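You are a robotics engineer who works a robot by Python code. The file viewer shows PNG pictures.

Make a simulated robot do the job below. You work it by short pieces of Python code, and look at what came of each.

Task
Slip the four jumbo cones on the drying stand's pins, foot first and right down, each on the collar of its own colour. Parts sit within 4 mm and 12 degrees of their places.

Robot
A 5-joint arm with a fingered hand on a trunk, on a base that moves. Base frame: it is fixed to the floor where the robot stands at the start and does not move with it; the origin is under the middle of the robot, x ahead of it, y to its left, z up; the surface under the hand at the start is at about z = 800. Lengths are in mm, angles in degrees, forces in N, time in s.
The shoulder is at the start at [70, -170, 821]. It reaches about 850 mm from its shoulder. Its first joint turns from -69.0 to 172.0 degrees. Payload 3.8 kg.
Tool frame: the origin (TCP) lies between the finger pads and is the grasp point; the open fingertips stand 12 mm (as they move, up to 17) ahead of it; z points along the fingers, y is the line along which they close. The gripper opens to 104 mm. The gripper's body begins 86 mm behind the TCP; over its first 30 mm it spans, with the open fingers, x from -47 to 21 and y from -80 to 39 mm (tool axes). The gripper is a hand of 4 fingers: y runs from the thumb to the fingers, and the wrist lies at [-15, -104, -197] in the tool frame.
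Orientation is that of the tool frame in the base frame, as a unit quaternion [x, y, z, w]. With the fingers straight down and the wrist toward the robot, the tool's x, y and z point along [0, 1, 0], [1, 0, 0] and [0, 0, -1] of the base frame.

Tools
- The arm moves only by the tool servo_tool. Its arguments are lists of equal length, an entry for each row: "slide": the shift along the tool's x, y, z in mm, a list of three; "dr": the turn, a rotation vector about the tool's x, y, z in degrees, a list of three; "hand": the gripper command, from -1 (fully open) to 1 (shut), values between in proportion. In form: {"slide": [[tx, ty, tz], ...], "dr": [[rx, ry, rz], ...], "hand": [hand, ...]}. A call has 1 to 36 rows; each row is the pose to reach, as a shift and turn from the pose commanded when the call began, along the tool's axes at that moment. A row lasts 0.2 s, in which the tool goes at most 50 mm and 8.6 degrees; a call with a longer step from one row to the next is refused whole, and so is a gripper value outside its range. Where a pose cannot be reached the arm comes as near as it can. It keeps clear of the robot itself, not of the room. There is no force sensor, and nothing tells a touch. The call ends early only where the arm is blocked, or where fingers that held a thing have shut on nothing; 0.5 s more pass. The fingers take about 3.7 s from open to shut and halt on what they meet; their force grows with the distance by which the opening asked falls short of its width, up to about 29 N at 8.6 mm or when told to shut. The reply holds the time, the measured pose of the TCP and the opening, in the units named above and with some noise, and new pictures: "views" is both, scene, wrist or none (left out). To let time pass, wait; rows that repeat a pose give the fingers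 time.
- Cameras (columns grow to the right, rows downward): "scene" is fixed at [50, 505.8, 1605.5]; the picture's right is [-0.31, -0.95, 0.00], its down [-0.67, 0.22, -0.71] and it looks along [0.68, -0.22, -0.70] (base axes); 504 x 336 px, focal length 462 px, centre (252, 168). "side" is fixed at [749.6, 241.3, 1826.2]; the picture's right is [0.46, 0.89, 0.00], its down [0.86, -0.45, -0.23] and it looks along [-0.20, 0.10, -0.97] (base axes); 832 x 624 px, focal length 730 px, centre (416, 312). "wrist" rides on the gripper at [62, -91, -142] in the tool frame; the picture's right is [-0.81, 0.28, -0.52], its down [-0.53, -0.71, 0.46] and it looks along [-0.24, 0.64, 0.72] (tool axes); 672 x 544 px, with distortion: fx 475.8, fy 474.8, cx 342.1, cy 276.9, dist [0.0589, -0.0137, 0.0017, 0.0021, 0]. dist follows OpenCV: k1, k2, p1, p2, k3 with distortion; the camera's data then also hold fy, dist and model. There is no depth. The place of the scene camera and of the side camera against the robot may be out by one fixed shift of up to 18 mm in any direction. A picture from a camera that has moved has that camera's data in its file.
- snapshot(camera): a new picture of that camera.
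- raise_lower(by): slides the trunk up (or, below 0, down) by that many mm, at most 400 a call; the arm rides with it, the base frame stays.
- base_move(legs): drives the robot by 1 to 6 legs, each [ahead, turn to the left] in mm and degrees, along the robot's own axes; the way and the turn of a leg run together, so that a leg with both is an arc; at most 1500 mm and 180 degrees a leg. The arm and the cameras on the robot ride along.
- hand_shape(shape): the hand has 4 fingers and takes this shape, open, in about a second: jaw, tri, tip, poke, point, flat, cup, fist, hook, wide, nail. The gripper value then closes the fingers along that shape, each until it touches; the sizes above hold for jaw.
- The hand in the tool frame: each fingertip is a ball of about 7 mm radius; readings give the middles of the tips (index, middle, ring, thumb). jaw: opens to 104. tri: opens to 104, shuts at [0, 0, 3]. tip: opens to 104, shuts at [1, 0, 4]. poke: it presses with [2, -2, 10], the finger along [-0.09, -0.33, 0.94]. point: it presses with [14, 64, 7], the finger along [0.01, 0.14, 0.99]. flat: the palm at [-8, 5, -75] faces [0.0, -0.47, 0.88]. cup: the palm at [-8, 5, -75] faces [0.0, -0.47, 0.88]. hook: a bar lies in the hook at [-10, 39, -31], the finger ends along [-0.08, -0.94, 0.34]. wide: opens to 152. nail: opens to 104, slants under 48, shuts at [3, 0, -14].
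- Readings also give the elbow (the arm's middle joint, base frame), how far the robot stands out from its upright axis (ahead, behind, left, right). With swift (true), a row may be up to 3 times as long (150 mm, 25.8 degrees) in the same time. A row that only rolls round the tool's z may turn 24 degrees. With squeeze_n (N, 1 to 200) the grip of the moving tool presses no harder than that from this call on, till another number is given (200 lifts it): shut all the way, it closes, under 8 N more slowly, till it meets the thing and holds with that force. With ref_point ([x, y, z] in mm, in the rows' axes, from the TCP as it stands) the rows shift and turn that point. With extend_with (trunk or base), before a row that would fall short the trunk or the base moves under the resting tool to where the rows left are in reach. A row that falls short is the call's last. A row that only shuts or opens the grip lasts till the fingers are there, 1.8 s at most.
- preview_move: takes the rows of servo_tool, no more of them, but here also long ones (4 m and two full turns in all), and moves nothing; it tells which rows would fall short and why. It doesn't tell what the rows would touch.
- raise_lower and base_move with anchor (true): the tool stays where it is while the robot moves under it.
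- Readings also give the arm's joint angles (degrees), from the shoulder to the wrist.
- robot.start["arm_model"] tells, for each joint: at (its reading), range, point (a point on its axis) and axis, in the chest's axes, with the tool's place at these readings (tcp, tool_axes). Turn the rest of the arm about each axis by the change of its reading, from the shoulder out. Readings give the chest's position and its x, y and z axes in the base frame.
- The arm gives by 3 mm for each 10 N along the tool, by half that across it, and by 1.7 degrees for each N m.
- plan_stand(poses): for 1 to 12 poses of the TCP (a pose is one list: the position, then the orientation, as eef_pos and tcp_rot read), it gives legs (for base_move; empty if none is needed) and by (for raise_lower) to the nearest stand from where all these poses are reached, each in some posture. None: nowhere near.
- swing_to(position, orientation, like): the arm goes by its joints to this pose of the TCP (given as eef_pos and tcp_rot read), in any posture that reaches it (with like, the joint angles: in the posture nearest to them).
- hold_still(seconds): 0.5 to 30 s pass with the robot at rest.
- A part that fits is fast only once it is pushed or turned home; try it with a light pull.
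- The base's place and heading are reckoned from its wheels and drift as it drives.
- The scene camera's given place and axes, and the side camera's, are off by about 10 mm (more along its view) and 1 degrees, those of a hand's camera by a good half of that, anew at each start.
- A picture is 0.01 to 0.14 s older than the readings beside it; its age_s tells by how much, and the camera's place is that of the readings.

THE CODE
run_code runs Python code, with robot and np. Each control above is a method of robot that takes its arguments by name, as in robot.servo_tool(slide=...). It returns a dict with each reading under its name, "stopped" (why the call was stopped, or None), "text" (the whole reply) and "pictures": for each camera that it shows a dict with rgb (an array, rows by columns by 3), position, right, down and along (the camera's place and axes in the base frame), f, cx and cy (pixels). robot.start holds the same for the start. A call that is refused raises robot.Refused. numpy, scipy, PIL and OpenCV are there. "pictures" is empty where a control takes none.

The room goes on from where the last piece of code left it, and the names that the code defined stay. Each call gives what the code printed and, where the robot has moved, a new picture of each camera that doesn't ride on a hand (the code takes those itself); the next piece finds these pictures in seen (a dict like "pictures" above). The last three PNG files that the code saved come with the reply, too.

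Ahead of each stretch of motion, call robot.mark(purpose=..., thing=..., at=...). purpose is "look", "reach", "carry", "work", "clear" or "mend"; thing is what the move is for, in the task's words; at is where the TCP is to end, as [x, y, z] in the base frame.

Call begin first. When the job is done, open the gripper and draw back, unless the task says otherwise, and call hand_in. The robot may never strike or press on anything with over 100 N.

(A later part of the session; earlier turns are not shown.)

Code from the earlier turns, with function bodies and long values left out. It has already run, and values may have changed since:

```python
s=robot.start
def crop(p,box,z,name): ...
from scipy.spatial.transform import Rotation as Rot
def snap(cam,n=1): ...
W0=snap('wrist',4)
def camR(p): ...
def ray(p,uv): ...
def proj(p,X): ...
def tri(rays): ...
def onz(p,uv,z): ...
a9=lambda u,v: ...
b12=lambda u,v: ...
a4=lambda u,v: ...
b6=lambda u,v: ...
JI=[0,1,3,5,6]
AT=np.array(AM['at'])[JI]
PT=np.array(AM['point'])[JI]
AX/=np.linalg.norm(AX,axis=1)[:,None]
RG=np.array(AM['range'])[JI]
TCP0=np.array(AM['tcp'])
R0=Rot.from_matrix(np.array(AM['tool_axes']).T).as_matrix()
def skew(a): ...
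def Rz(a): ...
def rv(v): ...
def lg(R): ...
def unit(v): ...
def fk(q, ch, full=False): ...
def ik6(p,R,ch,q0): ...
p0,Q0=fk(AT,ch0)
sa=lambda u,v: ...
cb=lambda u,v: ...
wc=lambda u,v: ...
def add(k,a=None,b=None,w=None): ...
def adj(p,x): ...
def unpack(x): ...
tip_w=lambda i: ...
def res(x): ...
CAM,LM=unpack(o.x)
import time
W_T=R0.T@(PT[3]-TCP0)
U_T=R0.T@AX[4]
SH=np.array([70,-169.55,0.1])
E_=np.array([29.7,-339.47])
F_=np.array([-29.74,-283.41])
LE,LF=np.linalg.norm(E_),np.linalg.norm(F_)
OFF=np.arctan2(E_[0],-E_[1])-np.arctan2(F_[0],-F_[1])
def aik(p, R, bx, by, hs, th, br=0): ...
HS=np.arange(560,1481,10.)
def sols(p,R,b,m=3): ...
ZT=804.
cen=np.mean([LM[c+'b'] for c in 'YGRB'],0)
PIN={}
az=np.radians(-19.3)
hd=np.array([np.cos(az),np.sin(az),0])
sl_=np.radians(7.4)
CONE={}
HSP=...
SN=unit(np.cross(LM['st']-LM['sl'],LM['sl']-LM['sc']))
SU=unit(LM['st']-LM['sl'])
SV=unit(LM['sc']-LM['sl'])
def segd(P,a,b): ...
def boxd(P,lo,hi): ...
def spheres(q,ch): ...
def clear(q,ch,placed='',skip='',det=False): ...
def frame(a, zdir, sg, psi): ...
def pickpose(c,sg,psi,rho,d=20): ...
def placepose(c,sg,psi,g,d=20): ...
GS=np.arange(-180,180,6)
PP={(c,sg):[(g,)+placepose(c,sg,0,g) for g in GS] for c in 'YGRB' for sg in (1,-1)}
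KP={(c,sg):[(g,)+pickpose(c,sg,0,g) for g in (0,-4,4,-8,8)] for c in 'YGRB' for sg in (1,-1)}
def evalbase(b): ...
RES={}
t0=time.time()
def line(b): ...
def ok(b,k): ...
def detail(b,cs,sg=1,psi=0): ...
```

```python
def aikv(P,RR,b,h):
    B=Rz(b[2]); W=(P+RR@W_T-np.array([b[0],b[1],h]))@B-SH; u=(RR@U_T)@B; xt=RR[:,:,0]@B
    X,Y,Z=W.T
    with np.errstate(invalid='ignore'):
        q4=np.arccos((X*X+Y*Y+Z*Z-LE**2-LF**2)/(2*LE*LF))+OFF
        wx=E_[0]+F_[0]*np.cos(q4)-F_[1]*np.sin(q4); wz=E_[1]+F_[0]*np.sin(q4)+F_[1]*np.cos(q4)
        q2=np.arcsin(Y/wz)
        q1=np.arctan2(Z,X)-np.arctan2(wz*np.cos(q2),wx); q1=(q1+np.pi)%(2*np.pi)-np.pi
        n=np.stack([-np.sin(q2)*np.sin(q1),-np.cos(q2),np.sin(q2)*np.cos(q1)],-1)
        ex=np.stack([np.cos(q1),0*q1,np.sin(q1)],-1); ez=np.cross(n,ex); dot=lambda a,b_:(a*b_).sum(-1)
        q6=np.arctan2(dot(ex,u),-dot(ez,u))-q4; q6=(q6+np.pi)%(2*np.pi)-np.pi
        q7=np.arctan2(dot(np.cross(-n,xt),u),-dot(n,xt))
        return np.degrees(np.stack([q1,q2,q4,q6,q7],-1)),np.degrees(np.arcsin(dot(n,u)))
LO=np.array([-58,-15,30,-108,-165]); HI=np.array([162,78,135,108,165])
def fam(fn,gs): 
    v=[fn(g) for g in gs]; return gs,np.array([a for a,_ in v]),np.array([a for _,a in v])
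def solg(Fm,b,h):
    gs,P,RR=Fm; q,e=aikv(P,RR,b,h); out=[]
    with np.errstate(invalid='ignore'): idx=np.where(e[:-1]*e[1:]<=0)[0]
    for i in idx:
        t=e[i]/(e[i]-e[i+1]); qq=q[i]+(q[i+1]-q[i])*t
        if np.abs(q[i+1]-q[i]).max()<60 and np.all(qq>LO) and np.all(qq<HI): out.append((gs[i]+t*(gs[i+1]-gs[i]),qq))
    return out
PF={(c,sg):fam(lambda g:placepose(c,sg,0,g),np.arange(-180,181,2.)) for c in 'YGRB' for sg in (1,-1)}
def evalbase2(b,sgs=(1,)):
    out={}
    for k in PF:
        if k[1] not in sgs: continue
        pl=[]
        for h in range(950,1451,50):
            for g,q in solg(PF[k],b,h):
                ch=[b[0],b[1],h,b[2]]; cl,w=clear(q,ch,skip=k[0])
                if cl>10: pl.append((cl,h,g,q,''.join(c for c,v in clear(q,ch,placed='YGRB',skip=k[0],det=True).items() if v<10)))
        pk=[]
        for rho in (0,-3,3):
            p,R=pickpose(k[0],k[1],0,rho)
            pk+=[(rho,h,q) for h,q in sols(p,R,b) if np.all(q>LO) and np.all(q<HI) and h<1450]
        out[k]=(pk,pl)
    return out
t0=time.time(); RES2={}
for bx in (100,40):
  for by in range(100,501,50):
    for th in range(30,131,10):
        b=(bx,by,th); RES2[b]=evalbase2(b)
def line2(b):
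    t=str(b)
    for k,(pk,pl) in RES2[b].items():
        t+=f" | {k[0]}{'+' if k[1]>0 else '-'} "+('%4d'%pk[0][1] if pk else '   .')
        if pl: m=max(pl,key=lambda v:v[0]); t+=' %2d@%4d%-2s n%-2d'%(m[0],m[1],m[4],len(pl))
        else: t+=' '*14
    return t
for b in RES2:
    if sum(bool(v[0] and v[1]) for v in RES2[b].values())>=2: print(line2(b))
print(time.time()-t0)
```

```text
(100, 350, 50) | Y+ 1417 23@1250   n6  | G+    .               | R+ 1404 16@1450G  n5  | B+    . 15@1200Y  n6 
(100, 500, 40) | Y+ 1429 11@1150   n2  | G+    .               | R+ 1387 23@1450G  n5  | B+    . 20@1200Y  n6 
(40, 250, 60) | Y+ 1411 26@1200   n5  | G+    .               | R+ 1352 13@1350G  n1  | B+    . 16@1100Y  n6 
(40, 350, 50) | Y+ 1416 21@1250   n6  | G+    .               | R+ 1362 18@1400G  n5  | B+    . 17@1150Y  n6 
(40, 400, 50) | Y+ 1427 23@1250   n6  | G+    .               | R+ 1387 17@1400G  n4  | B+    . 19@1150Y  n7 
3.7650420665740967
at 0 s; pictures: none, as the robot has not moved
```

```python
for b in RES2:
    if b[0]==100 or b[1] in (350,400): print(line2(b))
```

```text
(100, 300, 80) | Y+    . 19@1300G  n4  | G+ 1364               | R+    . 18@1100G  n1  | B+ 1327 27@1100Y  n14
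(100, 300, 90) | Y+    . 25@1350G  n4  | G+ 1413               | R+    . 13@1250B  n1  | B+ 1380 23@1200Y  n11
(100, 300, 100) | Y+    . 24@1400G  n4  | G+ 1447               | R+    . 16@1350G  n3  | B+ 1422 18@1250Y  n3 
(100, 300, 110) | Y+    .               | G+    .               | R+    . 17@1400G  n1  | B+    . 21@1200   n3 
(100, 300, 120) | Y+    .               | G+    .               | R+    . 17@1400G  n2  | B+    . 20@1300   n2 
(100, 300, 130) | Y+    .               | G+    .               | R+    . 18@1450G  n1  | B+    . 22@1400Y  n1 
(100, 350, 30) | Y+    .               | G+    .               | R+    . 27@1250G  n6  | B+    . 14@1400Y  n7 
(100, 350, 40) | Y+    .               | G+    .               | R+    . 23@1200G  n7  | B+    . 14@1450Y  n7 
(100, 350, 50) | Y+ 1417 23@1250   n6  | G+    .               | R+ 1404 16@1450G  n5  | B+    . 15@1200Y  n6 
(100, 350, 60) | Y+    . 24@1450   n6  | G+    .               | R+    .               | B+    . 17@1150Y  n7 
(100, 350, 70) | Y+    . 19@1450G  n5  | G+ 1332               | R+    .               | B+ 1302 21@1100Y  n8 
(100, 350, 80) | Y+    . 23@1300G  n4  | G+ 1382               | R+    .               | B+ 1352 25@1150Y  n10
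(100, 350, 90) | Y+    . 23@1400G  n4  | G+ 1424               | R+    . 16@1300G  n2  | B+ 1399 26@1250Y  n7 
(100, 350, 100) | Y+    . 23@1450G  n5  | G+    .               | R+    . 18@1350G  n3  | B+ 1430 21@1300Y  n3 
(100, 350, 110) | Y+    .               | G+    .               | R+    . 17@1400G  n2  | B+    . 19@1250   n2 
(100, 350, 120) | Y+    .               | G+    . 16@1400Y  n1  | R+    . 16@1450G  n1  | B+    . 19@1350Y  n1 
(100, 350, 130) | Y+    .               | G+    .               | R+    . 17@1450G  n1  | B+    . 20@1400Y  n1 
(100, 400, 30) | Y+    .               | G+    .               | R+    . 25@1150G  n7  | B+    . 15@1450Y  n7 
(100, 400, 40) | Y+ 1374               | G+    .               | R+    . 24@1200G  n6  | B+    . 15@1200Y  n7 
(100, 400, 50) | Y+    . 26@1200   n7  | G+    .               | R+ 1435 16@1450G  n3  | B+    . 16@1200Y  n6 
(100, 400, 60) | Y+    . 23@1450   n6  | G+ 1304               | R+    . 20@1050G  n2  | B+    . 18@1200Y  n7 
(100, 400, 70) | Y+    . 18@1300G  n4  | G+ 1350               | R+    .               | B+ 1321 26@1100Y  n10
(100, 400, 80) | Y+    . 26@1350G  n3  | G+ 1393               | R+    .               | B+ 1370 25@1200Y  n9 
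(100, 400, 90) | Y+    . 25@1400G  n4  | G+ 1425               | R+    . 14@1350B  n2  | B+ 1410 19@1250Y  n4 
(100, 400, 100) | Y+    . 25@1450G  n4  | G+    .               | R+    . 14@1450B  n3  | B+    . 18@1250Y  n2 
(100, 400, 110) | Y+    .               | G+    .               | R+    . 17@1400G  n2  | B+    . 21@1300   n3 
(100, 400, 120) | Y+    .               | G+    .               | R+    . 15@1450   n1  | B+    . 14@1350   n1 
(100, 400, 130) | Y+    .               | G+    .               | R+    . 16@1450G  n1  | B+    .              
(100, 450, 30) | Y+    .               | G+    .               | R+    . 24@1400G  n7  | B+    . 17@1450Y  n7 
(100, 450, 40) | Y+ 1409               | G+    .               | R+    . 24@1450G  n7  | B+    . 17@1200Y  n6 
(100, 450, 50) | Y+    . 27@1350   n8  | G+    .               | R+    . 15@1450G  n2  | B+    . 18@1200Y  n6 
(100, 450, 60) | Y+    . 22@1450   n5  | G+ 1318               | R+    .               | B+    . 20@1200Y  n7 
(100, 450, 70) | Y+    . 24@1300G  n4  | G+ 1361               | R+    .               | B+ 1339 25@1150Y  n8 
(100, 450, 80) | Y+    . 22@1350G  n3  | G+ 1396               | R+    .               | B+ 1381 21@1250R  n7 
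(100, 450, 90) | Y+    . 23@1400G  n3  | G+ 1412               | R+    . 25@1350B  n5  | B+ 1411 17@1250Y  n1 
(100, 450, 100) | Y+    . 18@1400G  n2  | G+    .               | R+    . 14@1400   n2  | B+    . 17@1300Y  n1 
(100, 450, 110) | Y+    .               | G+    .               | R+    . 14@1450B  n1  | B+    . 18@1350Y  n1 
(100, 450, 120) | Y+    .               | G+    .               | R+    . 15@1450   n1  | B+    . 18@1400Y  n2 
(100, 450, 130) | Y+    .               | G+    .               | R+    .               | B+    .              
(100, 500, 30) | Y+    .               | G+    .               | R+    . 23@1350G  n7  | B+    . 19@1450Y  n7 
(100, 500, 40) | Y+ 1429 11@1150   n2  | G+    .               | R+ 1387 23@1450G  n5  | B+    . 20@1200Y  n6 
(100, 500, 50) | Y+    . 27@1400   n6  | G+    .               | R+    . 15@1450G  n1  | B+    . 21@1200Y  n7 
(100, 500, 60) | Y+    . 21@1450   n4  | G+ 1328               | R+    .               | B+ 1309 26@1150Y  n9 
(100, 500, 70) | Y+    . 22@1350G  n3  | G+ 1365               | R+    .               | B+ 1350 22@1200R  n8 
(100, 500, 80) | Y+    . 23@1400G  n3  | G+ 1391               | R+    . 14@1350B  n2  | B+ 1384 22@1250R  n6 
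(100, 500, 90) | Y+    . 22@1400G  n3  | G+    .               | R+    . 13@1400B  n3  | B+ 1398 17@1250Y  n1 
(100, 500, 100) | Y+    . 13@1350G  n1  | G+    . 20@1450Y  n1  | R+    . 13@1450B  n1  | B+    . 19@1300Y  n1 
(100, 500, 110) | Y+    .               | G+    . 20@1450Y  n1  | R+    . 13@1450B  n1  | B+    . 17@1350   n1 
(100, 500, 120) | Y+    .               | G+    . 14@1450Y  n2  | R+    .               | B+    . 21@1400   n2 
(100, 500, 130) | Y+    .               | G+    .               | R+    .               | B+    .              
(40, 350, 30) | Y+    .               | G+    .               | R+    . 26@1150G  n6  | B+    . 15@1350Y  n7 
(40, 350, 40) | Y+    .               | G+    .               | R+    . 26@1150G  n6  | B+    . 15@1100Y  n7 
(40, 350, 50) | Y+ 1416 21@1250   n6  | G+    .               | R+ 1362 18@1400G  n5  | B+    . 17@1150Y  n6 
(40, 350, 60) | Y+    . 25@1400   n6  | G+    .               | R+    .               | B+    . 20@1150Y  n7 
(40, 350, 70) | Y+    . 20@1450   n5  | G+ 1304               | R+    . 18@1100G  n1  | B+    . 26@1100Y  n8 
(40, 350, 80) | Y+    . 22@1300G  n4  | G+ 1343               | R+    . 15@1200   n2  | B+ 1312 27@1200Y  n13
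(40, 350, 90) | Y+    . 25@1350G  n4  | G+ 1374               | R+    . 18@1300G  n3  | B+ 1350 22@1250Y  n9 
(40, 350, 100) | Y+    .               | G+    .               | R+    . 18@1350G  n3  | B+    . 19@1150   n4 
(40, 350, 110) | Y+    .               | G+    .               | R+    . 17@1400G  n1  | B+    . 20@1250   n2 
(40, 350, 120) | Y+    .               | G+    . 12@1350Y  n1  | R+    . 18@1400G  n2  | B+    . 17@1350Y  n1 
(40, 350, 130) | Y+    .               | G+    .               | R+    .               | B+    . 18@1400Y  n1 
(40, 400, 30) | Y+    .               | G+    .               | R+    . 24@1400G  n7  | B+    . 16@1400Y  n7 
(40, 400, 40) | Y+ 1336               | G+    .               | R+    . 27@1200G  n6  | B+    . 17@1150Y  n6 
(40, 400, 50) | Y+ 1427 23@1250   n6  | G+    .               | R+ 1387 17@1400G  n4  | B+    . 19@1150Y  n7 
(40, 400, 60) | Y+    . 25@1450   n6  | G+    .               | R+    .               | B+    . 23@1150Y  n7 
(40, 400, 70) | Y+    . 19@1450   n4  | G+ 1313               | R+    . 18@1150G  n3  | B+ 1288 26@1150Y  n11
(40, 400, 80) | Y+    . 24@1300G  n4  | G+ 1350               | R+    . 14@1200B  n2  | B+ 1327 22@1200Y  n11
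(40, 400, 90) | Y+    . 24@1350G  n3  | G+ 1370               | R+    . 18@1250B  n4  | B+ 1356 18@1250Y  n3 
(40, 400, 100) | Y+    .               | G+    .               | R+    . 15@1400   n1  | B+    . 21@1200   n3 
(40, 400, 110) | Y+    .               | G+    .               | R+    . 17@1400G  n2  | B+    . 20@1300   n3 
(40, 400, 120) | Y+    .               | G+    .               | R+    . 15@1450   n1  | B+    .              
(40, 400, 130) | Y+    .               | G+    .               | R+    .               | B+    . 18@1400Y  n1
at 0 s; pictures: none, as the robot has not moved
```

```python
t0=time.time()
for sg in (1,-1):
  for psi in (0,10,25):
    Fm=fam(lambda g:placepose('G',sg,psi,g),np.arange(-180,181,2.)); L=[]
    for bx in (100,30,-50):
      for by in range(0,501,100):
        for th in range(-20,161,10):
            b=(bx,by,th); best=None
            for h in range(950,1451,50):
                for g,q in solg(Fm,b,h):
                    ch=[bx,by,h,th]; cl,w=clear(q,ch,skip='G')
                    if cl>12 and (best is None or cl>best[0]): best=(round(cl),w,b,h,round(g),q.round(),{c:v for c,v in clear(q,ch,placed='YGRB',skip='G',det=True).items() if v<45})
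            if best: L.append(best)
    print('---',sg,psi,len(L))
    for l in sorted(L,key=lambda v:v[2][2]+v[2][1]*.06-v[0])[:12]: print(l)
print(time.time()-t0)
```

```text
--- 1 0 13
(16, 'Y', (-50, 500, 90), 1250, 18, array([   9.,   62.,   33., -107.,   50.]), {'wall': 41, 'post': 31, 'Y': -19, 'R': 21, 'B': 30})
(24, 'Y', (30, 500, 100), 1400, 36, array([-12.,  46.,  39., -99.,  73.]), {'post': 26, 'Y': -18, 'R': 27, 'B': 40})
(18, 'Y', (-50, 400, 100), 1200, 26, array([   9.,   67.,   30., -108.,   48.]), {'wall': 41, 'post': 29, 'Y': -11, 'R': 23, 'B': 34})
(20, 'Y', (100, 500, 100), 1450, 31, array([  -9.,   39.,   39., -103.,   79.]), {'wall': 44, 'post': 27, 'Y': -11, 'R': 25, 'B': 38})
(15, 'Y', (-50, 300, 110), 1200, 53, array([ -12.,   67.,   42., -104.,   56.]), {'table': 27, 'post': 24, 'Y': -8, 'R': 37})
(13, 'Y', (-50, 500, 100), 1300, 58, array([ -35.,   58.,   61., -101.,   76.]), {'table': 20, 'post': 24, 'Y': -14, 'R': 40})
(16, 'Y', (30, 400, 110), 1350, 51, array([ -21.,   50.,   49., -107.,   75.]), {'table': 30, 'post': 24, 'Y': -6, 'R': 36})
(21, 'Y', (100, 500, 110), 1450, 44, array([ -22.,   37.,   42., -100.,   86.]), {'table': 41, 'post': 25, 'Y': -15, 'R': 32, 'B': 42})
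(14, 'Y', (-50, 400, 110), 1300, 56, array([-23.,  56.,  40., -95.,  70.]), {'table': 23, 'post': 24, 'Y': -11, 'R': 39})
(16, 'Y', (30, 500, 110), 1400, 51, array([-28.,  43.,  45., -97.,  83.]), {'table': 30, 'post': 24, 'Y': -6, 'R': 36})
(14, 'Y', (-50, 500, 110), 1350, 56, array([-29.,  49.,  35., -86.,  79.]), {'table': 23, 'post': 24, 'Y': -12, 'R': 39})
(14, 'Y', (100, 500, 120), 1450, 54, array([-29.,  33.,  38., -95.,  92.]), {'table': 25, 'post': 24, 'Y': -9, 'R': 37})
--- 1 10 52
(19, 'table', (100, 300, 70), 1150, -138, array([-25.,  74.,  75.,  71., -53.]), {'table': 19, 'sign': 20, 'R': 39})
(18, 'sign', (100, 200, 80), 1150, -136, array([-22.,  73.,  68.,  70., -51.]), {'table': 22, 'sign': 18, 'R': 39})
(20, 'table', (100, 100, 90), 1150, -138, array([-16.,  70.,  57.,  68., -48.]), {'table': 20, 'sign': 20, 'R': 39})
(16, 'table', (30, 400, 70), 1150, -140, array([-24.,  73.,  50.,  95., -53.]), {'table': 16, 'sign': 23, 'R': 40})
(14, 'sign', (100, 400, 70), 1200, -133, array([-36.,  72.,  63.,  88., -63.]), {'table': 26, 'sign': 14, 'R': 38})
(19, 'sign', (100, 0, 100), 1100, -137, array([-10.,  74.,  44.,  71., -42.]), {'table': 21, 'sign': 19, 'R': 39})
(17, 'sign', (30, 300, 80), 1150, -136, array([-22.,  73.,  43.,  94., -51.]), {'table': 22, 'sign': 17, 'R': 38})
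(19, 'sign', (30, 200, 90), 1150, -137, array([-16.,  70.,  33.,  93., -49.]), {'table': 21, 'sign': 19, 'R': 39})
(16, 'table', (100, 200, 90), 1250, -139, array([-22.,  60.,  46.,  81., -60.]), {'table': 16, 'sign': 23, 'R': 40})
(12, 'table', (100, 300, 80), 1250, -142, array([-28.,  60.,  56.,  81., -63.]), {'table': 12, 'sign': 27, 'R': 41})
(23, 'R', (100, 500, 80), 1450, 5, array([  12.,   38.,   39., -106.,   75.]), {'post': 39, 'Y': 0, 'R': 23, 'B': 42})
(14, 'sign', (100, 400, 80), 1250, -133, array([-38.,  64.,  47.,  97., -69.]), {'table': 27, 'sign': 14, 'R': 37})
--- 1 25 129
(12, 'table', (30, 500, 10), 1400, 105, array([ 19., -14.,  36.,  40., -70.]), {'table': 12, 'Y': 31})
(44, 'table', (100, 400, 60), 1200, -144, array([-34.,  77.,  84.,  61., -49.]), {'table': 44})
(44, 'R', (100, 300, 70), 1200, -139, array([-32.,  77.,  80.,  58., -47.]), {'R': 44})
(44, 'table', (100, 500, 60), 1250, -144, array([-42.,  72.,  70.,  76., -58.]), {'table': 44})
(45, 'R', (30, 200, 80), 1150, -142, array([-22.,  78.,  62.,  64., -37.]), {})
(43, 'R', (100, 200, 80), 1200, -137, array([-29.,  76.,  74.,  56., -44.]), {'R': 43})
(30, 'table', (100, 500, 50), 1200, -154, array([-34.,  74.,  85.,  64., -49.]), {'table': 30})
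(43, 'R', (30, 400, 70), 1200, -138, array([-34.,  77.,  56.,  83., -49.]), {'R': 43})
(44, 'R', (100, 100, 90), 1200, -139, array([-23.,  73.,  65.,  54., -41.]), {'R': 44})
(42, 'R', (100, 400, 70), 1250, -133, array([-43.,  75.,  69.,  74., -58.]), {'sign': 44, 'R': 42})
(38, 'table', (30, 500, 60), 1200, -148, array([-32.,  74.,  59.,  84., -48.]), {'table': 38})
(43, 'table', (30, 100, 90), 1150, -145, array([-17.,  75.,  52.,  61., -34.]), {'table': 43})
--- -1 0 16
(25, 'Y', (-50, 300, 110), 1200, 116, array([  -4.,   60.,   34., -105., -121.]), {'table': 30, 'post': 44, 'Y': 24})
(27, 'table', (-50, 500, 100), 1300, 121, array([ -26.,   50.,   51.,  -99., -104.]), {'table': 27, 'Y': 28})
(24, 'Y', (30, 500, 100), 1350, 114, array([ -23.,   43.,   56., -108., -100.]), {'table': 31, 'post': 43, 'Y': 22})
(25, 'Y', (30, 400, 110), 1350, 116, array([ -12.,   43.,   35., -102., -103.]), {'table': 30, 'post': 44, 'Y': 24})
(28, 'Y', (100, 300, 120), 1350, 120, array([  -8.,   42.,   32., -107., -102.]), {'table': 28, 'Y': 28})
(20, 'table', (-50, 200, 120), 1150, 132, array([ -13.,   65.,   31.,  -98., -122.]), {'table': 20, 'Y': 35})
(27, 'Y', (100, 500, 110), 1400, 119, array([ -27.,   33.,   51., -105.,  -90.]), {'table': 29, 'Y': 27})
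(23, 'table', (30, 300, 120), 1300, 130, array([ -19.,   48.,   39., -103., -104.]), {'table': 23, 'Y': 34})
(24, 'table', (30, 500, 110), 1350, 126, array([ -35.,   40.,   54., -102.,  -92.]), {'table': 24, 'Y': 32})
(26, 'table', (100, 400, 120), 1400, 123, array([-16.,  34.,  30., -98., -93.]), {'table': 26, 'Y': 29})
(23, 'table', (30, 400, 120), 1350, 130, array([-26.,  40.,  36., -95., -95.]), {'table': 23, 'Y': 34})
(18, 'table', (-50, 500, 110), 1300, 133, array([-40.,  46.,  48., -92., -94.]), {'table': 18, 'Y': 35})
--- -1 10 41
(35, 'table', (-50, 500, 90), 1250, 130, array([ -37.,   60.,   81., -106., -110.]), {'table': 35, 'Y': 37})
(33, 'table', (-50, 400, 100), 1250, 134, array([ -34.,   59.,   72., -105., -111.]), {'table': 33, 'Y': 39})
(30, 'table', (-50, 200, 110), 1150, 141, array([ -21.,   68.,   61., -105., -127.]), {'table': 30, 'Y': 42})
(33, 'table', (-50, 100, 120), 1050, 135, array([  -4.,   75.,   37.,  -99., -141.]), {'table': 33, 'Y': 39})
(25, 'Y', (30, 500, 90), 1400, 97, array([  -4.,   40.,   46., -102., -113.]), {'post': 41, 'Y': 3})
(24, 'Y', (100, 500, 90), 1450, 92, array([  -2.,   33.,   44., -103., -106.]), {'post': 39, 'Y': -5})
(34, 'Y', (30, 500, 100), 1350, 122, array([ -34.,   44.,   71., -106., -102.]), {'table': 39, 'Y': 34})
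(32, 'table', (-50, 300, 110), 1250, 136, array([ -26.,   57.,   55.,  -99., -116.]), {'table': 32, 'Y': 39})
(34, 'table', (-50, 500, 100), 1300, 132, array([ -41.,   52.,   67.,  -96., -103.]), {'table': 34, 'Y': 38})
(36, 'Y', (30, 400, 110), 1350, 128, array([ -29.,   44.,   59., -103., -104.]), {'table': 36, 'Y': 36})
(33, 'Y', (100, 400, 110), 1400, 118, array([ -20.,   37.,   56., -108., -101.]), {'table': 41, 'Y': 31})
(30, 'table', (30, 200, 120), 1250, 141, array([ -25.,   56.,   57., -107., -116.]), {'table': 30, 'Y': 42})
--- -1 25 168
(28, 'table', (100, 500, 10), 1350, -179, array([  2., -12.,  62.,  30.,  80.]), {'table': 28})
(27, 'table', (30, 500, 10), 1200, -178, array([  7., -14.,  88.,  -1.,  78.]), {'table': 27})
(21, 'table', (-50, 400, 10), 1250, -171, array([ 34., -15.,  33.,  28.,  77.]), {'table': 21})
(25, 'table', (-50, 500, 10), 1150, -176, array([21., -9., 79., -5., 83.]), {'table': 25})
(17, 'table', (-50, 300, 20), 1150, -162, array([ 33., -13.,  57.,   8.,  74.]), {'table': 17})
(13, 'table', (-50, 100, 30), 1000, -146, array([ 61., -14.,  32.,   6.,  70.]), {'table': 13, 'stuff': 33, 'R': 36})
(20, 'table', (100, 400, 20), 1300, -169, array([  2., -13.,  72.,  23.,  75.]), {'table': 20})
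(19, 'table', (30, 400, 20), 1250, -167, array([11., -9., 72., 14., 78.]), {'table': 19})
(19, 'table', (-50, 400, 20), 1200, -166, array([24., -5., 64.,  9., 83.]), {'table': 19})
(15, 'table', (30, 200, 30), 1200, -153, array([ 28., -13.,  55.,  16.,  69.]), {'table': 15, 'R': 41})
(15, 'table', (-50, 200, 30), 1150, -153, array([42., -8., 41., 16., 75.]), {'table': 15, 'R': 41})
(20, 'table', (100, 500, 20), 1250, -168, array([-7., -1., 94., 10., 87.]), {'table': 20})
4.654860019683838
at 0 s; pictures: none, as the robot has not moved
```

```python
def evalbase3(b,psi,PFs):
    out={}
    for k in PFs:
        pk=[]
        for rho in (0,-3,3):
            p,R=pickpose(k[0],k[1],psi,rho)
            pk+=[(rho,h,q) for h,q in sols(p,R,b) if np.all(q>LO) and np.all(q<HI) and h<1450]
        pl=[]
        for h in range(950,1451,50):
            for g,q in solg(PFs[k],b,h):
                ch=[b[0],b[1],h,b[2]]; cl,w=clear(q,ch,skip=k[0])
                if cl>10: pl.append((cl,h,g,q,''.join(c for c,v in clear(q,ch,placed='YGRB',skip=k[0],det=True).items() if v<10)))
        out[k]=(pk,pl)
    return out
t0=time.time()
for psi in (12,25):
    PFs={(c,1):fam(lambda g:placepose(c,1,psi,g),np.arange(-180,181,2.)) for c in 'YGRB'}
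    RES2={}; print('psi',psi)
    for bx in (100,40):
      for by in range(50,501,50):
        for th in range(30,101,5):
            b=(bx,by,th); RES2[b]=evalbase3(b,psi,PFs)
            if sum(bool(v[0])+bool(v[1]) for v in RES2[b].values())>=6 or (RES2[b][('Y',1)][0] and RES2[b][('R',1)][0] and by in (250,300,350,400)): print(line2(b))
print(time.time()-t0)
```

```text
0Y  n9 
(100, 450, 65) | Y+    . 28@1450   n3  | G+ 1306 20@1200   n1  | R+    . 25@1200   n1  | B+ 1285 35@1250Y  n8 
(100, 450, 80) | Y+    . 33@1400G  n2  | G+ 1346 12@1250   n2  | R+    . 35@1350B  n4  | B+ 1336 34@1300Y  n8 
(100, 450, 85) | Y+    . 34@1400G  n2  | G+ 1354 24@1450Y  n1  | R+    . 31@1450B  n3  | B+ 1348 32@1250R  n7 
(100, 450, 90) | Y+    . 34@1450G  n2  | G+ 1354 25@1450Y  n1  | R+    . 26@1400   n2  | B+ 1355 28@1250Y  n5 
(100, 500, 75) | Y+    . 32@1400G  n2  | G+ 1330 24@1450   n2  | R+    . 35@1350B  n2  | B+ 1322 31@1250R  n7 
(100, 500, 80) | Y+    . 34@1400G  n2  | G+ 1334 24@1450Y  n1  | R+    . 35@1400B  n5  | B+ 1333 32@1250R  n8 
(100, 500, 85) | Y+    . 34@1400G  n2  | G+ 1334 25@1450Y  n1  | R+    . 25@1400   n2  | B+ 1339 30@1300R  n6 
(40, 200, 90) | Y+    . 27@1450G  n4  | G+ 1296 17@1200   n2  | R+    . 26@1250G  n8  | B+ 1251 35@1250Y  n9 
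(40, 250, 65) | Y+ 1434 33@1200   n6  | G+    .               | R+ 1346 31@1300G  n9  | B+    . 34@1100Y  n8 
(40, 250, 85) | Y+    . 27@1450G  n4  | G+ 1294 18@1200   n2  | R+    . 26@1250G  n6  | B+ 1261 35@1250Y  n9 
(40, 250, 90) | Y+    . 33@1300G  n4  | G+ 1311 21@1200   n1  | R+    . 26@1150B  n5  | B+ 1275 35@1300Y  n10
(40, 300, 60) | Y+ 1421 34@1200   n7  | G+    .               | R+ 1368 31@1050G  n11 | B+    . 34@1100Y  n8 
(40, 300, 80) | Y+    . 27@1450G  n4  | G+ 1289 17@1200   n2  | R+    . 26@1250   n5  | B+ 1259 35@1250Y  n9 
(40, 300, 85) | Y+    . 28@1350G  n3  | G+ 1306 21@1200   n1  | R+    . 27@1200B  n4  | B+ 1275 36@1300Y  n10
(40, 350, 55) | Y+ 1404 35@1200   n7  | G+    .               | R+ 1349 31@1250G  n10 | B+    . 35@1150Y  n8 
(40, 350, 60) | Y+ 1440 34@1200   n7  | G+    .               | R+ 1401 32@1150G  n9  | B+    . 35@1150Y  n8 
(40, 350, 80) | Y+    . 28@1350G  n3  | G+ 1298 22@1200   n1  | R+    . 27@1200B  n4  | B+ 1270 35@1300Y  n10
(40, 400, 50) | Y+ 1387 36@1150   n8  | G+    .               | R+ 1330 32@1300G  n9  | B+    . 35@1150Y  n8 
(40, 400, 55) | Y+ 1425 34@1200   n7  | G+    .               | R+ 1385 32@1150G  n9  | B+    . 35@1150Y  n8 
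(40, 400, 75) | Y+    . 27@1350G  n3  | G+ 1287 20@1200   n2  | R+    . 28@1200B  n4  | B+ 1263 35@1300Y  n9 
(40, 400, 80) | Y+    . 32@1350G  n3  | G+ 1299 19@1200   n1  | R+    . 30@1250B  n4  | B+ 1279 35@1350Y  n12
(40, 450, 70) | Y+    . 28@1450G  n3  | G+ 1271 15@1150   n2  | R+    . 26@1250B  n3  | B+ 1255 36@1300Y  n9 
(40, 450, 75) | Y+    . 31@1350G  n3  | G+ 1283 23@1200   n1  | R+    . 30@1250B  n4  | B+ 1268 35@1350Y  n11
(40, 500, 70) | Y+    . 30@1350G  n3  | G+ 1263 15@1200   n1  | R+    . 31@1250B  n2  | B+ 1252 35@1350Y  n8 
psi 25
(100, 50, 100) | Y+    . 39@1150   n6  | G+ 1271 44@1250   n3  | R+    . 36@1250   n9  | B+ 1219 40@ 950   n6 
(100, 100, 95) | Y+    . 38@1150   n7  | G+ 1278 43@1250   n4  | R+    . 35@1250   n9  | B+ 1233 41@1150   n8 
(100, 100, 100) | Y+    . 41@1100   n8  | G+ 1298 45@1300   n2  | R+    . 36@1200   n9  | B+ 1248 41@1150   n8 
(100, 150, 90) | Y+    . 38@1200   n7  | G+ 1280 43@1250   n3  | R+    . 35@1250   n7  | B+ 1239 41@1150   n9 
(100, 150, 95) | Y+    . 40@1100   n9  | G+ 1302 44@1300   n3  | R+    . 38@1200   n7  | B+ 1258 41@1150   n9 
(100, 150, 100) | Y+    . 37@1350   n4  | G+ 1318 42@1300   n2  | R+    . 41@1250   n8  | B+ 1277 42@1250   n9 
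(100, 200, 85) | Y+    . 38@1200   n7  | G+ 1279 43@1250   n3  | R+    . 35@1200   n8  | B+ 1243 41@1150   n9 
(100, 200, 90) | Y+    . 40@1100   n8  | G+ 1301 44@1300   n3  | R+    . 40@1200   n6  | B+ 1262 41@1150   n10
(100, 200, 95) | Y+    . 37@1350   n4  | G+ 1318 41@1300   n3  | R+    . 41@1300   n7  | B+ 1283 41@1250   n9 
(100, 200, 100) | Y+    . 38@1400   n2  | G+ 1330 36@1300   n2  | R+    . 40@1200   n4  | B+ 1298 42@1350   n8 
(100, 250, 80) | Y+    . 38@1200   n7  | G+ 1276 43@1250   n3  | R+    . 36@1400   n9  | B+ 1242 41@1150   n9 
(100, 250, 85) | Y+    . 40@1100   n6  | G+ 1297 45@1300   n4  | R+    . 41@1250   n5  | B+ 1263 41@1150   n8 
(100, 250, 90) | Y+    . 38@1350   n4  | G+ 1314 41@1300   n3  | R+    . 41@1350   n6  | B+ 1284 42@1300   n8 
(100, 250, 95) | Y+    . 38@1400   n2  | G+ 1327 44@1350   n2  | R+    . 31@1450   n3  | B+ 1300 42@1350   n7 
(100, 250, 100) | Y+    . 40@1400   n2  | G+ 1329 30@1300   n2  | R+    . 30@1450   n2  | B+ 1310 41@1400   n9 
(100, 300, 80) | Y+    . 37@1300   n5  | G+ 1290 43@1300   n3  | R+    . 41@1300   n7  | B+ 1259 42@1100   n8 
(100, 300, 85) | Y+    . 38@1350   n4  | G+ 1307 42@1300   n3  | R+    . 41@1400   n5  | B+ 1280 42@1300   n7 
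(100, 300, 90) | Y+    . 39@1400   n2  | G+ 1320 45@1350   n2  | R+    . 32@1450   n3  | B+ 1297 42@1350   n6 
(100, 300, 95) | Y+    . 40@1400   n2  | G+ 1328 43@1350   n2  | R+    . 31@1450   n2  | B+ 1308 41@1400   n8 
(100, 350, 75) | Y+    . 37@1300   n4  | G+ 1281 39@1250   n3  | R+    . 41@1300   n8  | B+ 1254 42@1150   n7 
(100, 350, 80) | Y+    . 38@1350   n3  | G+ 1297 43@1300   n3  | R+    . 41@1400   n4  | B+ 1275 42@1300   n7 
(100, 350, 85) | Y+    . 39@1400   n2  | G+ 1309 41@1350   n2  | R+    . 41@1300   n5  | B+ 1291 42@1350   n6 
(100, 350, 90) | Y+    . 39@1400   n2  | G+ 1317 44@1350   n3  | R+    . 31@1450   n2  | B+ 1303 42@1400   n7 
(100, 400, 70) | Y+    . 37@1300   n4  | G+ 1269 41@1250   n3  | R+    . 41@1300   n9  | B+ 1248 42@1150   n7 
(100, 400, 75) | Y+    . 38@1350   n3  | G+ 1284 44@1300   n2  | R+    . 41@1400   n4  | B+ 1266 41@1300   n6 
(100, 400, 80) | Y+    . 39@1400   n2  | G+ 1296 41@1300   n4  | R+    . 41@1350   n6  | B+ 1281 42@1350   n6 
(100, 400, 85) | Y+    . 39@1400   n2  | G+ 1303 44@1350   n3  | R+    . 31@1450   n2  | B+ 1293 42@1400   n6 
(100, 400, 90) | Y+    . 40@1450   n2  | G+ 1304 44@1350   n3  | R+    . 31@1450   n2  | B+ 1300 41@1450   n10
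(100, 450, 70) | Y+    . 39@1350   n3  | G+ 1269 40@1300   n3  | R+    . 41@1400   n8  | B+ 1254 41@1300   n6 
(100, 450, 75) | Y+    . 38@1400   n2  | G+ 1279 43@1300   n3  | R+    . 41@1350   n6  | B+ 1269 42@1350   n6 
(100, 450, 80) | Y+    . 40@1400   n2  | G+ 1286 40@1300   n3  | R+    . 32@1450   n2  | B+ 1280 41@1400   n6 
(100, 450, 85) | Y+    . 40@1450   n1  | G+ 1287 42@1350   n3  | R+    . 31@1450   n2  | B+ 1287 41@1450   n8 
(100, 500, 65) | Y+    . 39@1350   n3  | G+ 1250 41@1250   n3  | R+    . 40@1400   n9  | B+ 1239 42@1300   n6 
(100, 500, 70) | Y+    . 38@1400   n2  | G+ 1259 44@1300   n2  | R+    . 41@1350   n6  | B+ 1253 42@1350   n6 
(100, 500, 75) | Y+    . 40@1400   n2  | G+ 1264 43@1300   n2  | R+    . 32@1450   n2  | B+ 1264 41@1400   n6 
(40, 150, 95) | Y+    . 41@1100   n9  | G+ 1238 44@1250   n2  | R+    . 36@1200   n11 | B+ 1191 41@1150   n7 
(40, 200, 90) | Y+    . 41@1100   n7  | G+ 1242 45@1250   n3  | R+    . 38@1200   n9  | B+ 1201 41@1150   n9 
(40, 200, 95) | Y+    . 37@1350   n3  | G+ 1252 43@1250   n2  | R+    . 40@1200   n9  | B+ 1208 42@1250   n9 
(40, 250, 85) | Y+    . 37@1300   n5  | G+ 1240 45@1250   n4  | R+    . 39@1200   n7  | B+ 1204 42@1150   n10
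(40, 250, 90) | Y+    . 37@1350   n3  | G+ 1252 42@1250   n3  | R+    . 41@1250   n8  | B+ 1214 42@1300   n10
(40, 300, 85) | Y+    . 37@1350   n3  | G+ 1247 42@1250   n2  | R+    . 41@1350   n7  | B+ 1215 42@1300   n10
(40, 300, 90) | Y+    . 40@1350   n3  | G+ 1249 40@1250   n2  | R+    . 40@1200   n5  | B+ 1225 41@1400   n9 
(40, 350, 80) | Y+    . 37@1350   n3  | G+ 1237 43@1250   n3  | R+    . 41@1350   n6  | B+ 1210 41@1300   n9 
(40, 350, 85) | Y+    . 38@1400   n2  | G+ 1244 41@1300   n2  | R+    . 40@1250   n7  | B+ 1221 41@1400   n8 
(40, 400, 75) | Y+    . 37@1350   n3  | G+ 1223 44@1250   n3  | R+    . 40@1350   n6  | B+ 1203 41@1300   n8 
(40, 400, 80) | Y+    . 38@1400   n2  | G+ 1230 42@1250   n2  | R+    . 40@1400   n8  | B+ 1212 41@1400   n7 
(40, 450, 75) | Y+    . 38@1400   n2  | G+ 1210 43@1250   n3  | R+    . 41@1450   n8  | B+ 1198 41@1400   n7 
(40, 500, 70) | Y+    . 37@1400   n2  | G+ 1184 45@1250   n2  | R+    . 41@1450   n7  | B+ 1178 41@1400   n7 
12.664583444595337
at 0 s; pictures: none, as the robot has not moved
```

```python
def clearP(P,r,placed='',skip=''):
    d={}
    d['table']=boxd(P,[440,-2000,0],[1200,900,ZT])
    d['wall']=np.minimum(855-P[:,1],1060-P[:,0])
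    L=np.stack([(P-LM['sl'])@SU,(P-LM['sl'])@SV,(P-LM['sl'])@SN],-1); d['sign']=boxd(L,[0,0,-100],[302,422,0])
    d['stuff']=np.minimum(boxd(P,[485,-600,ZT],[790,205,865]),segd(P,np.array([522,286,ZT]),np.array([522,286,875.]))-5)
    d['post']=segd(P,np.r_[cen[:2],ZT],np.r_[cen[:2],882])-11
    for c in 'YGRB':
        if c in skip: continue
        b,a=PIN[c]; d[c]=np.minimum(segd(P,b-3*a,b)-14,segd(P,b,b+a*(58 if c in placed else 16))-(4 if c in placed else 2))
        if c in placed: d[c]=np.minimum(d[c],segd(P,b,b+a*25)-9)
    return {k:round((v-r).min()) for k,v in d.items()}
for c in 'BG':
  for psi in (0,10,25):
    print(c,psi)
    for g in (range(-40,11,5) if c=='B' else range(-150,-119,5)):
        p,R=placepose(c,1,psi,g); u=R@U_T
        print('  ',g,'az %d'%np.degrees(np.arctan2(u[1],u[0])),{k:v for k,v in clearP(p+HSP[:,:3]@R.T,HSP[:,3],'YRB',c).items() if v<40},[(b[2],round(h)) for b in [(90,320,t) for t in (70,75,80,85,90)] for h,q in sols(p,R,b) if q[1]<85])
```

```text
B 0
   -40 az 42 {'post': 30, 'Y': -11, 'R': 38} [(70, 1311), (75, 1292), (80, 1256)]
   -35 az 48 {'post': 31, 'Y': -12, 'R': 36} [(70, 631), (70, 1433), (75, 1351)]
   -30 az 54 {'post': 31, 'Y': -7, 'G': 39, 'R': 34} [(70, 592), (75, 606)]
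   -25 az 59 {'post': 32, 'Y': 0, 'R': 29} [(70, 566), (75, 580), (75, 1216), (80, 1380)]
   -20 az 65 {'post': 33, 'Y': 7, 'R': 25} [(75, 565), (75, 1235), (80, 580), (80, 1349), (85, 1456)]
   -15 az 71 {'post': 34, 'Y': 7, 'R': 20} [(75, 1248), (80, 1339), (85, 587), (85, 1422), (90, 1475)]
   -10 az 76 {'post': 36, 'Y': 8, 'R': 16} [(75, 1252), (80, 1331), (85, 581), (85, 1399), (90, 1449)]
   -5 az 81 {'post': 37, 'Y': 11, 'R': 12} [(75, 1250), (80, 1320), (85, 1380), (90, 1425)]
   0 az 87 {'post': 38, 'Y': 14, 'R': 5} [(75, 1243), (80, 1308), (85, 1361), (90, 1402)]
   5 az 92 {'post': 37, 'Y': 19, 'G': 38, 'R': -3} [(75, 1230), (80, 1292), (85, 1341), (90, 1379)]
   10 az 97 {'post': 35, 'Y': 22, 'G': 37, 'R': -10} [(75, 1212), (80, 1272), (85, 1319), (90, 1354)]
B 10
   -40 az 42 {'post': 35, 'Y': -1} [(75, 1462), (80, 1437), (85, 1403)]
   -35 az 49 {'post': 35, 'Y': -1, 'R': 39} []
   -30 az 55 {'post': 36, 'Y': 1, 'R': 37} [(70, 635), (85, 1328)]
   -25 az 61 {'post': 36, 'Y': 6, 'R': 34} [(70, 611), (75, 625), (85, 1347), (90, 1440)]
   -20 az 67 {'post': 37, 'Y': 13, 'R': 30} [(75, 610), (85, 1355), (90, 1426)]
   -15 az 73 {'post': 38, 'Y': 15, 'R': 26} [(80, 616), (80, 1295), (85, 1356), (90, 1415)]
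   -10 az 79 {'Y': 16, 'R': 22} [(80, 1296), (85, 1353), (90, 1404)]
   -5 az 85 {'Y': 18, 'R': 17} [(80, 1292), (85, 1345), (90, 1390)]
   0 az 90 {'Y': 21, 'R': 10} [(80, 1284), (85, 1333), (90, 1374)]
   5 az 95 {'Y': 25, 'R': 4} [(80, 1270), (85, 1317), (90, 1356)]
   10 az 101 {'post': 39, 'Y': 26, 'R': -1} [(80, 1252), (85, 1298), (90, 1334)]
B 25
   -40 az 45 {'Y': 21} []
   -35 az 52 {'Y': 20} []
   -30 az 60 {'Y': 21} []
   -25 az 67 {'Y': 24} [(90, 1356)]
   -20 az 73 {'Y': 27, 'R': 37} [(90, 1358)]
   -15 az 80 {'Y': 29, 'R': 34} [(90, 1357)]
   -10 az 86 {'Y': 29, 'R': 32} [(90, 1353)]
   -5 az 92 {'Y': 31, 'R': 27} [(90, 1344)]
   0 az 98 {'Y': 31, 'R': 22} [(90, 1332)]
   5 az 104 {'Y': 31, 'R': 19} [(90, 1315)]
   10 az 109 {'Y': 31, 'R': 17} [(90, 1294)]
G 0
   -150 az 115 {'table': -20, 'sign': 27} [(70, 1177), (75, 1219), (80, 1251), (85, 1270)]
   -145 az 120 {'table': -12, 'sign': 15} [(70, 1154), (75, 1198), (80, 1230), (85, 1252)]
   -140 az 124 {'table': -5, 'sign': 5, 'R': 37} [(70, 1131), (75, 1176), (80, 1210), (85, 1233)]
   -135 az 129 {'table': 3, 'sign': -2, 'R': 35} [(70, 1107), (75, 1155), (80, 1190), (85, 1214), (90, 1228)]
   -130 az 133 {'table': 11, 'sign': -8, 'R': 33} [(70, 1080), (75, 1132), (80, 1169), (85, 1195), (90, 1210)]
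   -125 az 137 {'table': 19, 'sign': -13, 'R': 30} [(75, 1109), (80, 1148), (85, 1175)]
   -120 az 142 {'table': 27, 'sign': -17, 'R': 26} [(75, 1084), (80, 1127), (85, 1155)]
G 10
   -150 az 112 {'table': 0} [(70, 1207), (75, 1249), (80, 1282), (85, 1305)]
   -145 az 116 {'table': 8, 'sign': 31} [(70, 1187), (75, 1230), (80, 1263), (85, 1287)]
   -140 az 121 {'table': 15, 'sign': 23} [(70, 1167), (75, 1211), (80, 1244), (85, 1269), (90, 1284)]
   -135 az 125 {'table': 23, 'sign': 16, 'R': 38} [(70, 1147), (75, 1192), (80, 1226), (85, 1251), (90, 1268)]
   -130 az 129 {'table': 32, 'sign': 10, 'R': 36} [(70, 1126), (75, 1173), (80, 1208), (85, 1234), (90, 1251)]
   -125 az 134 {'sign': 4, 'R': 34} [(75, 1155), (80, 1190), (85, 1216), (90, 1234)]
   -120 az 138 {'sign': -1, 'R': 30} [(80, 1173), (85, 1199), (90, 1217)]
G 25
   -150 az 108 {'table': 36} [(70, 1244), (75, 1287), (80, 1321), (85, 1349), (90, 1368)]
   -145 az 113 {} [(70, 1229), (75, 1270), (80, 1305), (85, 1332), (90, 1352)]
   -140 az 117 {} [(70, 1214), (75, 1255), (80, 1289), (85, 1316), (90, 1336)]
   -135 az 121 {} [(70, 1199), (75, 1241), (80, 1274), (85, 1300), (90, 1321)]
   -130 az 125 {} [(75, 1228), (80, 1260), (85, 1286), (90, 1306)]
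   -125 az 129 {'sign': 34, 'R': 39} [(75, 1216), (80, 1248), (85, 1273), (90, 1292)]
   -120 az 134 {'sign': 29, 'R': 37} [(80, 1236), (85, 1260), (90, 1279)]
at 0 s; pictures: none, as the robot has not moved
```

```python
psi=8
PFs={(c,1):fam(lambda g:placepose(c,1,psi,g),np.arange(-180,181,2.)) for c in 'YGRB'}
for bx in (90,50,10):
  for by in (220,260,300,340):
    for th in range(48,76,3):
        b=(bx,by,th); t=str(b); n=0
        for c in 'RY':
            p,R=pickpose(c,1,psi,0); S=[(h,q) for h,q in sols(p,R,b) if q[1]<80]
            if S:
                h,q=S[0]; n+=1; t+=f' {c} {h:.0f} {q.round().astype(int)}'
                for g,q in solg(PFs[(c,1)],b,h):
                    cl=clear(q,[bx,by,h,th],placed='R',skip=c)
                    if cl[0]>0: t+=f' ->g{g:.0f} {q.round().astype(int)} {cl[0]:.0f}'
        if n==2: print(t)
```

```text
(90, 220, 66) R 1391 [  19   26   51 -104  164] ->g66 [ 12  26  43  35 -30] 26 Y 1469 [ 16  24  36 -87 166]
(90, 260, 63) R 1395 [  15   26   56 -104  163] ->g65 [  8  26  49  33 -30] 26 Y 1471 [ 12  25  41 -87 165]
(90, 300, 60) R 1397 [  12   27   60 -104  161] ->g63 [  4  27  54  30 -29] 26 Y 1472 [  9  25  46 -87 163] ->g-112 [  15   10   35   27 -105] 30
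(90, 340, 57) R 1398 [   9   27   63 -103  160] ->g60 [  1  27  58  28 -28] 26 Y 1471 [  6  26  49 -87 161] ->g-115 [  11    9   41   26 -106] 31
(50, 220, 66) R 1363 [  24   29   46 -104  160] ->g63 [ 14  30  45  28 -27] 26 Y 1445 [ 22  28  30 -85 162]
(50, 260, 63) R 1372 [  21   29   50 -103  159] ->g61 [ 11  29  49  27 -27] 26 Y 1451 [ 18  28  34 -85 161]
(50, 300, 60) R 1377 [  17   29   53 -102  157] ->g59 [  8  29  53  25 -26] 26 Y 1454 [ 15  28  38 -85 159]
(50, 340, 57) R 1380 [  15   30   56 -101  156] ->g56 [  5  30  58  22 -26] 27 Y 1455 [ 12  29  41 -84 157] ->g-117 [  15   12   36   27 -104] 32
(50, 340, 60) R 1425 [ 17  29  40 -90 157] ->g57 [ 10  28  38  37 -27] 27 Y 1479 [ 17  29  26 -74 158]
(10, 260, 63) R 1329 [  26   33   47 -105  154] ->g57 [ 12  34  55  16 -22] 27 Y 1419 [ 23  31  30 -86 157]
(10, 300, 60) R 1339 [  23   33   50 -104  153] ->g55 [ 10  33  58  15 -22] 27 Y 1424 [ 21  31  33 -85 155] ->g-117 [  22   15   32   24 -101] 32
(10, 340, 57) R 1345 [  20   33   52 -102  151] ->g52 [  8  33  61  13 -22] 29 Y 1427 [ 18  32  35 -84 153] ->g-119 [  18   15   38   24 -101] 33
at 0 s; pictures: none, as the robot has not moved
```

```python
LOG=[]
def upd(r,show=True):
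    global ST
    ST=dict(p=np.array(r['eef_pos'],float),R=Rot.from_quat(r['tcp_rot']).as_matrix(),q=np.array(r['joint angles'])[JI],w=r['width'],tips=np.array(r['fingertips']),r=r)
    ax=np.array(r['chest axes']); ST['ch']=np.r_[r['chest position'],np.degrees(np.arctan2(ax[0][1],ax[0][0]))]
    LOG.append(ST)
    if show:
        P,Q=fk(ST['q'],ST['ch'])
        print('t',r['t'],'stop',r['stopped'],'p',ST['p'],'q',ST['q'],'ch',ST['ch'],'w',ST['w'],'fk-p',P-ST['p'],lg(Q@ST['R'].T))
    return ST
upd(s)
qT=np.array([42,8,62,-88,45.]); print(fk(qT,[0,0,1360,0],True)[::2]); pT=fk(qT,[14,335,1360,56])[0]; print(pT)
robot.mark(purpose='reach',thing='red cone',at=[595,-63,1613])
r=robot.raise_lower(by=400); upd(r)
r=robot.raise_lower(by=138); upd(r); print(r['text'])
```

```text
t 0.0 stop None p [ 594.8  -63.3 1074.9] q [ 127.    -8.7   21.7 -111.7    8.7] ch [  0.2  -0.3 821.8   0. ] w 103.8 fk-p [0.06 1.29 0.27] [ 0.08 -0.08  0.  ]
(array([ 647.14, -230.5 ,  952.99]), array([[  70.  , -100.3 , 1360.1 ],
       [  69.99, -169.5 , 1360.11],
       [ 317.  , -216.82, 1130.17],
       [ 598.15, -238.99, 1171.03],
       [ 612.99, -245.88, 1118.54]]))
[566.97 742.61 952.99]
t 5.1 stop None p [ 595.8  -62.6 1473. ] q [ 126.7   -8.7   22.  -111.7    8.7] ch [  -0.5   -0.5 1222.1    0. ] w 103.8 fk-p [-0.48  0.5   1.18] [ 0.11 -0.07  0.03]
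t 7.3 stop None p [ 595.8  -61.7 1612. ] q [ 126.9   -8.7   21.6 -111.6    8.7] ch [   0.5   -0.  1359.3    0. ] w 103.8 fk-p [ 0.2   0.01 -0.55] [0.08 0.02 0.  ]
t: 7.3
eef_pos: [595.8, -61.7, 1612.0]
tcp_rot: [0.707, 0.707, -0.001, 0.0]
width: 103.8
shape: jaw
fingertips: [[5.7, 58.1, 3.0], [-10.8, 59.2, 4.1], [-27.6, 58.7, 0.3], [-0.4, -59.0, 1.5]]
joint angles: [126.9, -8.7, 0.0, 21.6, 0.0, -111.6, 8.7]
elbow: [319.1, -119.1, 1582.1]
trunk travel left (down, up): [-812.0, 128.0]
robot x, y, heading: [3.1, 0.7, 0.0]
stands out: [672.0, 272.0, 309.0, 309.0]
chest position: [0.5, -0.0, 1359.3]
chest axes: [[1.0, 0.0, 0.0], [0.0, 1.0, 0.0002], [0.0, -0.0002, 1.0]]
at 7 s; pictures: scene, side
```

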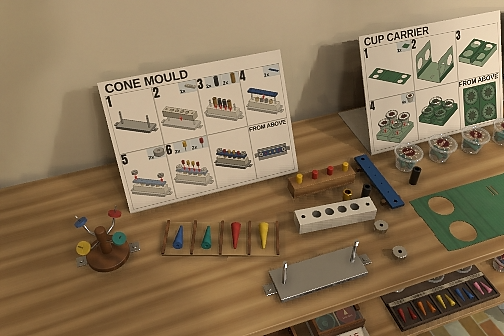

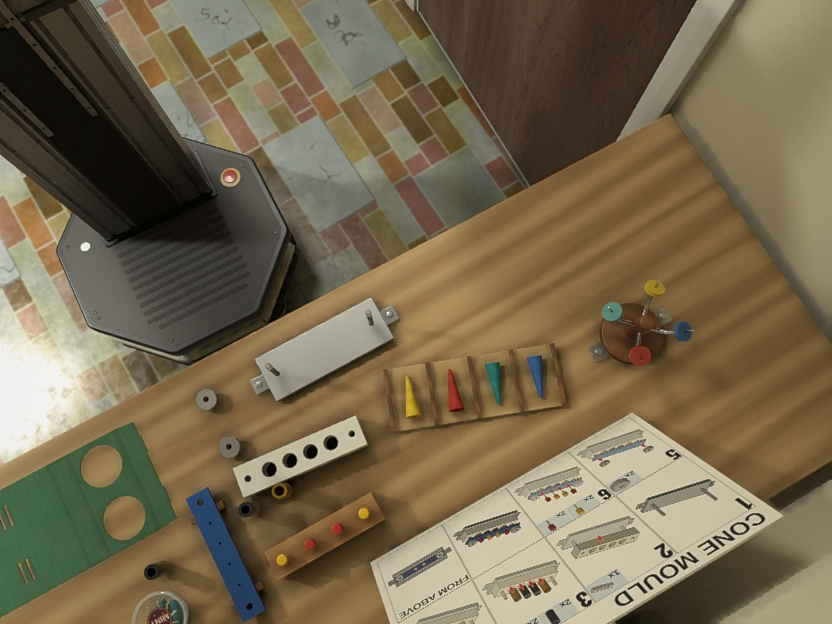

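```python
VIEWS={'W0':(W0,LOG[0])}
def look(name,n=4):
    p=snap('wrist',n); VIEWS[name]=(p,ST); return p
W1=look('W1'); crop(W1,(0,0,672,544),2,'a.png')
def camintool(p,st): return st['R'].T@(np.array(p['position'])-st['p']), st['R'].T@camR(p)
for k,(p,st) in VIEWS.items(): print(k,camintool(p,st)[0],lg(camintool(p,st)[1]),p['position'])
CT=np.array([62,-91.5,-142.]); CR=Rot.from_matrix(Q0.T@camR(W0)).as_matrix()
def wcam(p,R):
    q={k:W0[k] for k in ('f','fy','cx','cy','dist')}; q['position']=p+R@CT; q['right'],q['down'],q['along']=(R@CR).T; return q
bA=[14,335,1360,56]
for qT in ([35,20,75,-95,90],[30,20,85,-105,70],[35,22,80,-105,60],[35,25,75,-100,100],[35,28,65,-100,125],[30,30,60,-100,145]):
    p,R,pts,_=fk(qT,bA,True); c=wcam(p,R)
    print(qT,fk(qT,[0,0,1360,0])[0],p,R[:,2],[proj(c,LM[k]).round() for k in ('post','btip','rtip','ytip')])
```

```text
W0 [  62.8   -91.9  -141.06] [-33.26  48.34 142.5 ] [ 503.1   -0.3 1216. ]
W1 [  61.2   -90.9  -139.56] [-33.41  48.47 142.46] [ 505.1   -0.3 1751.6]
[35, 20, 75, -95, 90] [ 621.33 -360.02  981.56] [659.92 648.79 981.56] [-0.09  0.42 -0.9 ] [array([359., 292.]), array([523., 257.]), array([672., 344.]), array([744., 352.])]
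[30, 20, 85, -105, 70] [ 563.52 -339.35  977.27] [610.45 612.42 977.27] [-0.24  0.18 -0.95] [array([306., 215.]), array([465., 268.]), array([563., 393.]), array([619., 424.])]
[35, 22, 80, -105, 60] [ 574.58 -364.94  999.18] [637.85 607.27 999.18] [-0.25  0.09 -0.96] [array([286., 266.]), array([437., 326.]), array([517., 460.]), array([568., 496.])]
[35, 25, 75, -100, 100] [ 597.21 -415.19  993.51] [692.16 597.94 993.51] [ 0.02  0.4  -0.91] [array([277., 378.]), array([440., 280.]), array([591., 332.]), array([654., 323.])]
[35, 28, 65, -100, 125] [ 565.27 -473.42  956.63] [722.58 538.9  956.63] [ 0.21  0.37 -0.91] [array([256., 542.]), array([372., 285.]), array([538., 260.]), array([588., 220.])]
[30, 30, 60, -100, 145] [ 502.64 -512.63  905.56] [720.06 465.05 905.56] [ 0.34  0.21 -0.91] [array([270., 927.]), array([309., 368.]), array([484., 260.]), array([518., 193.])]
at 7 s; pictures: a.png
```

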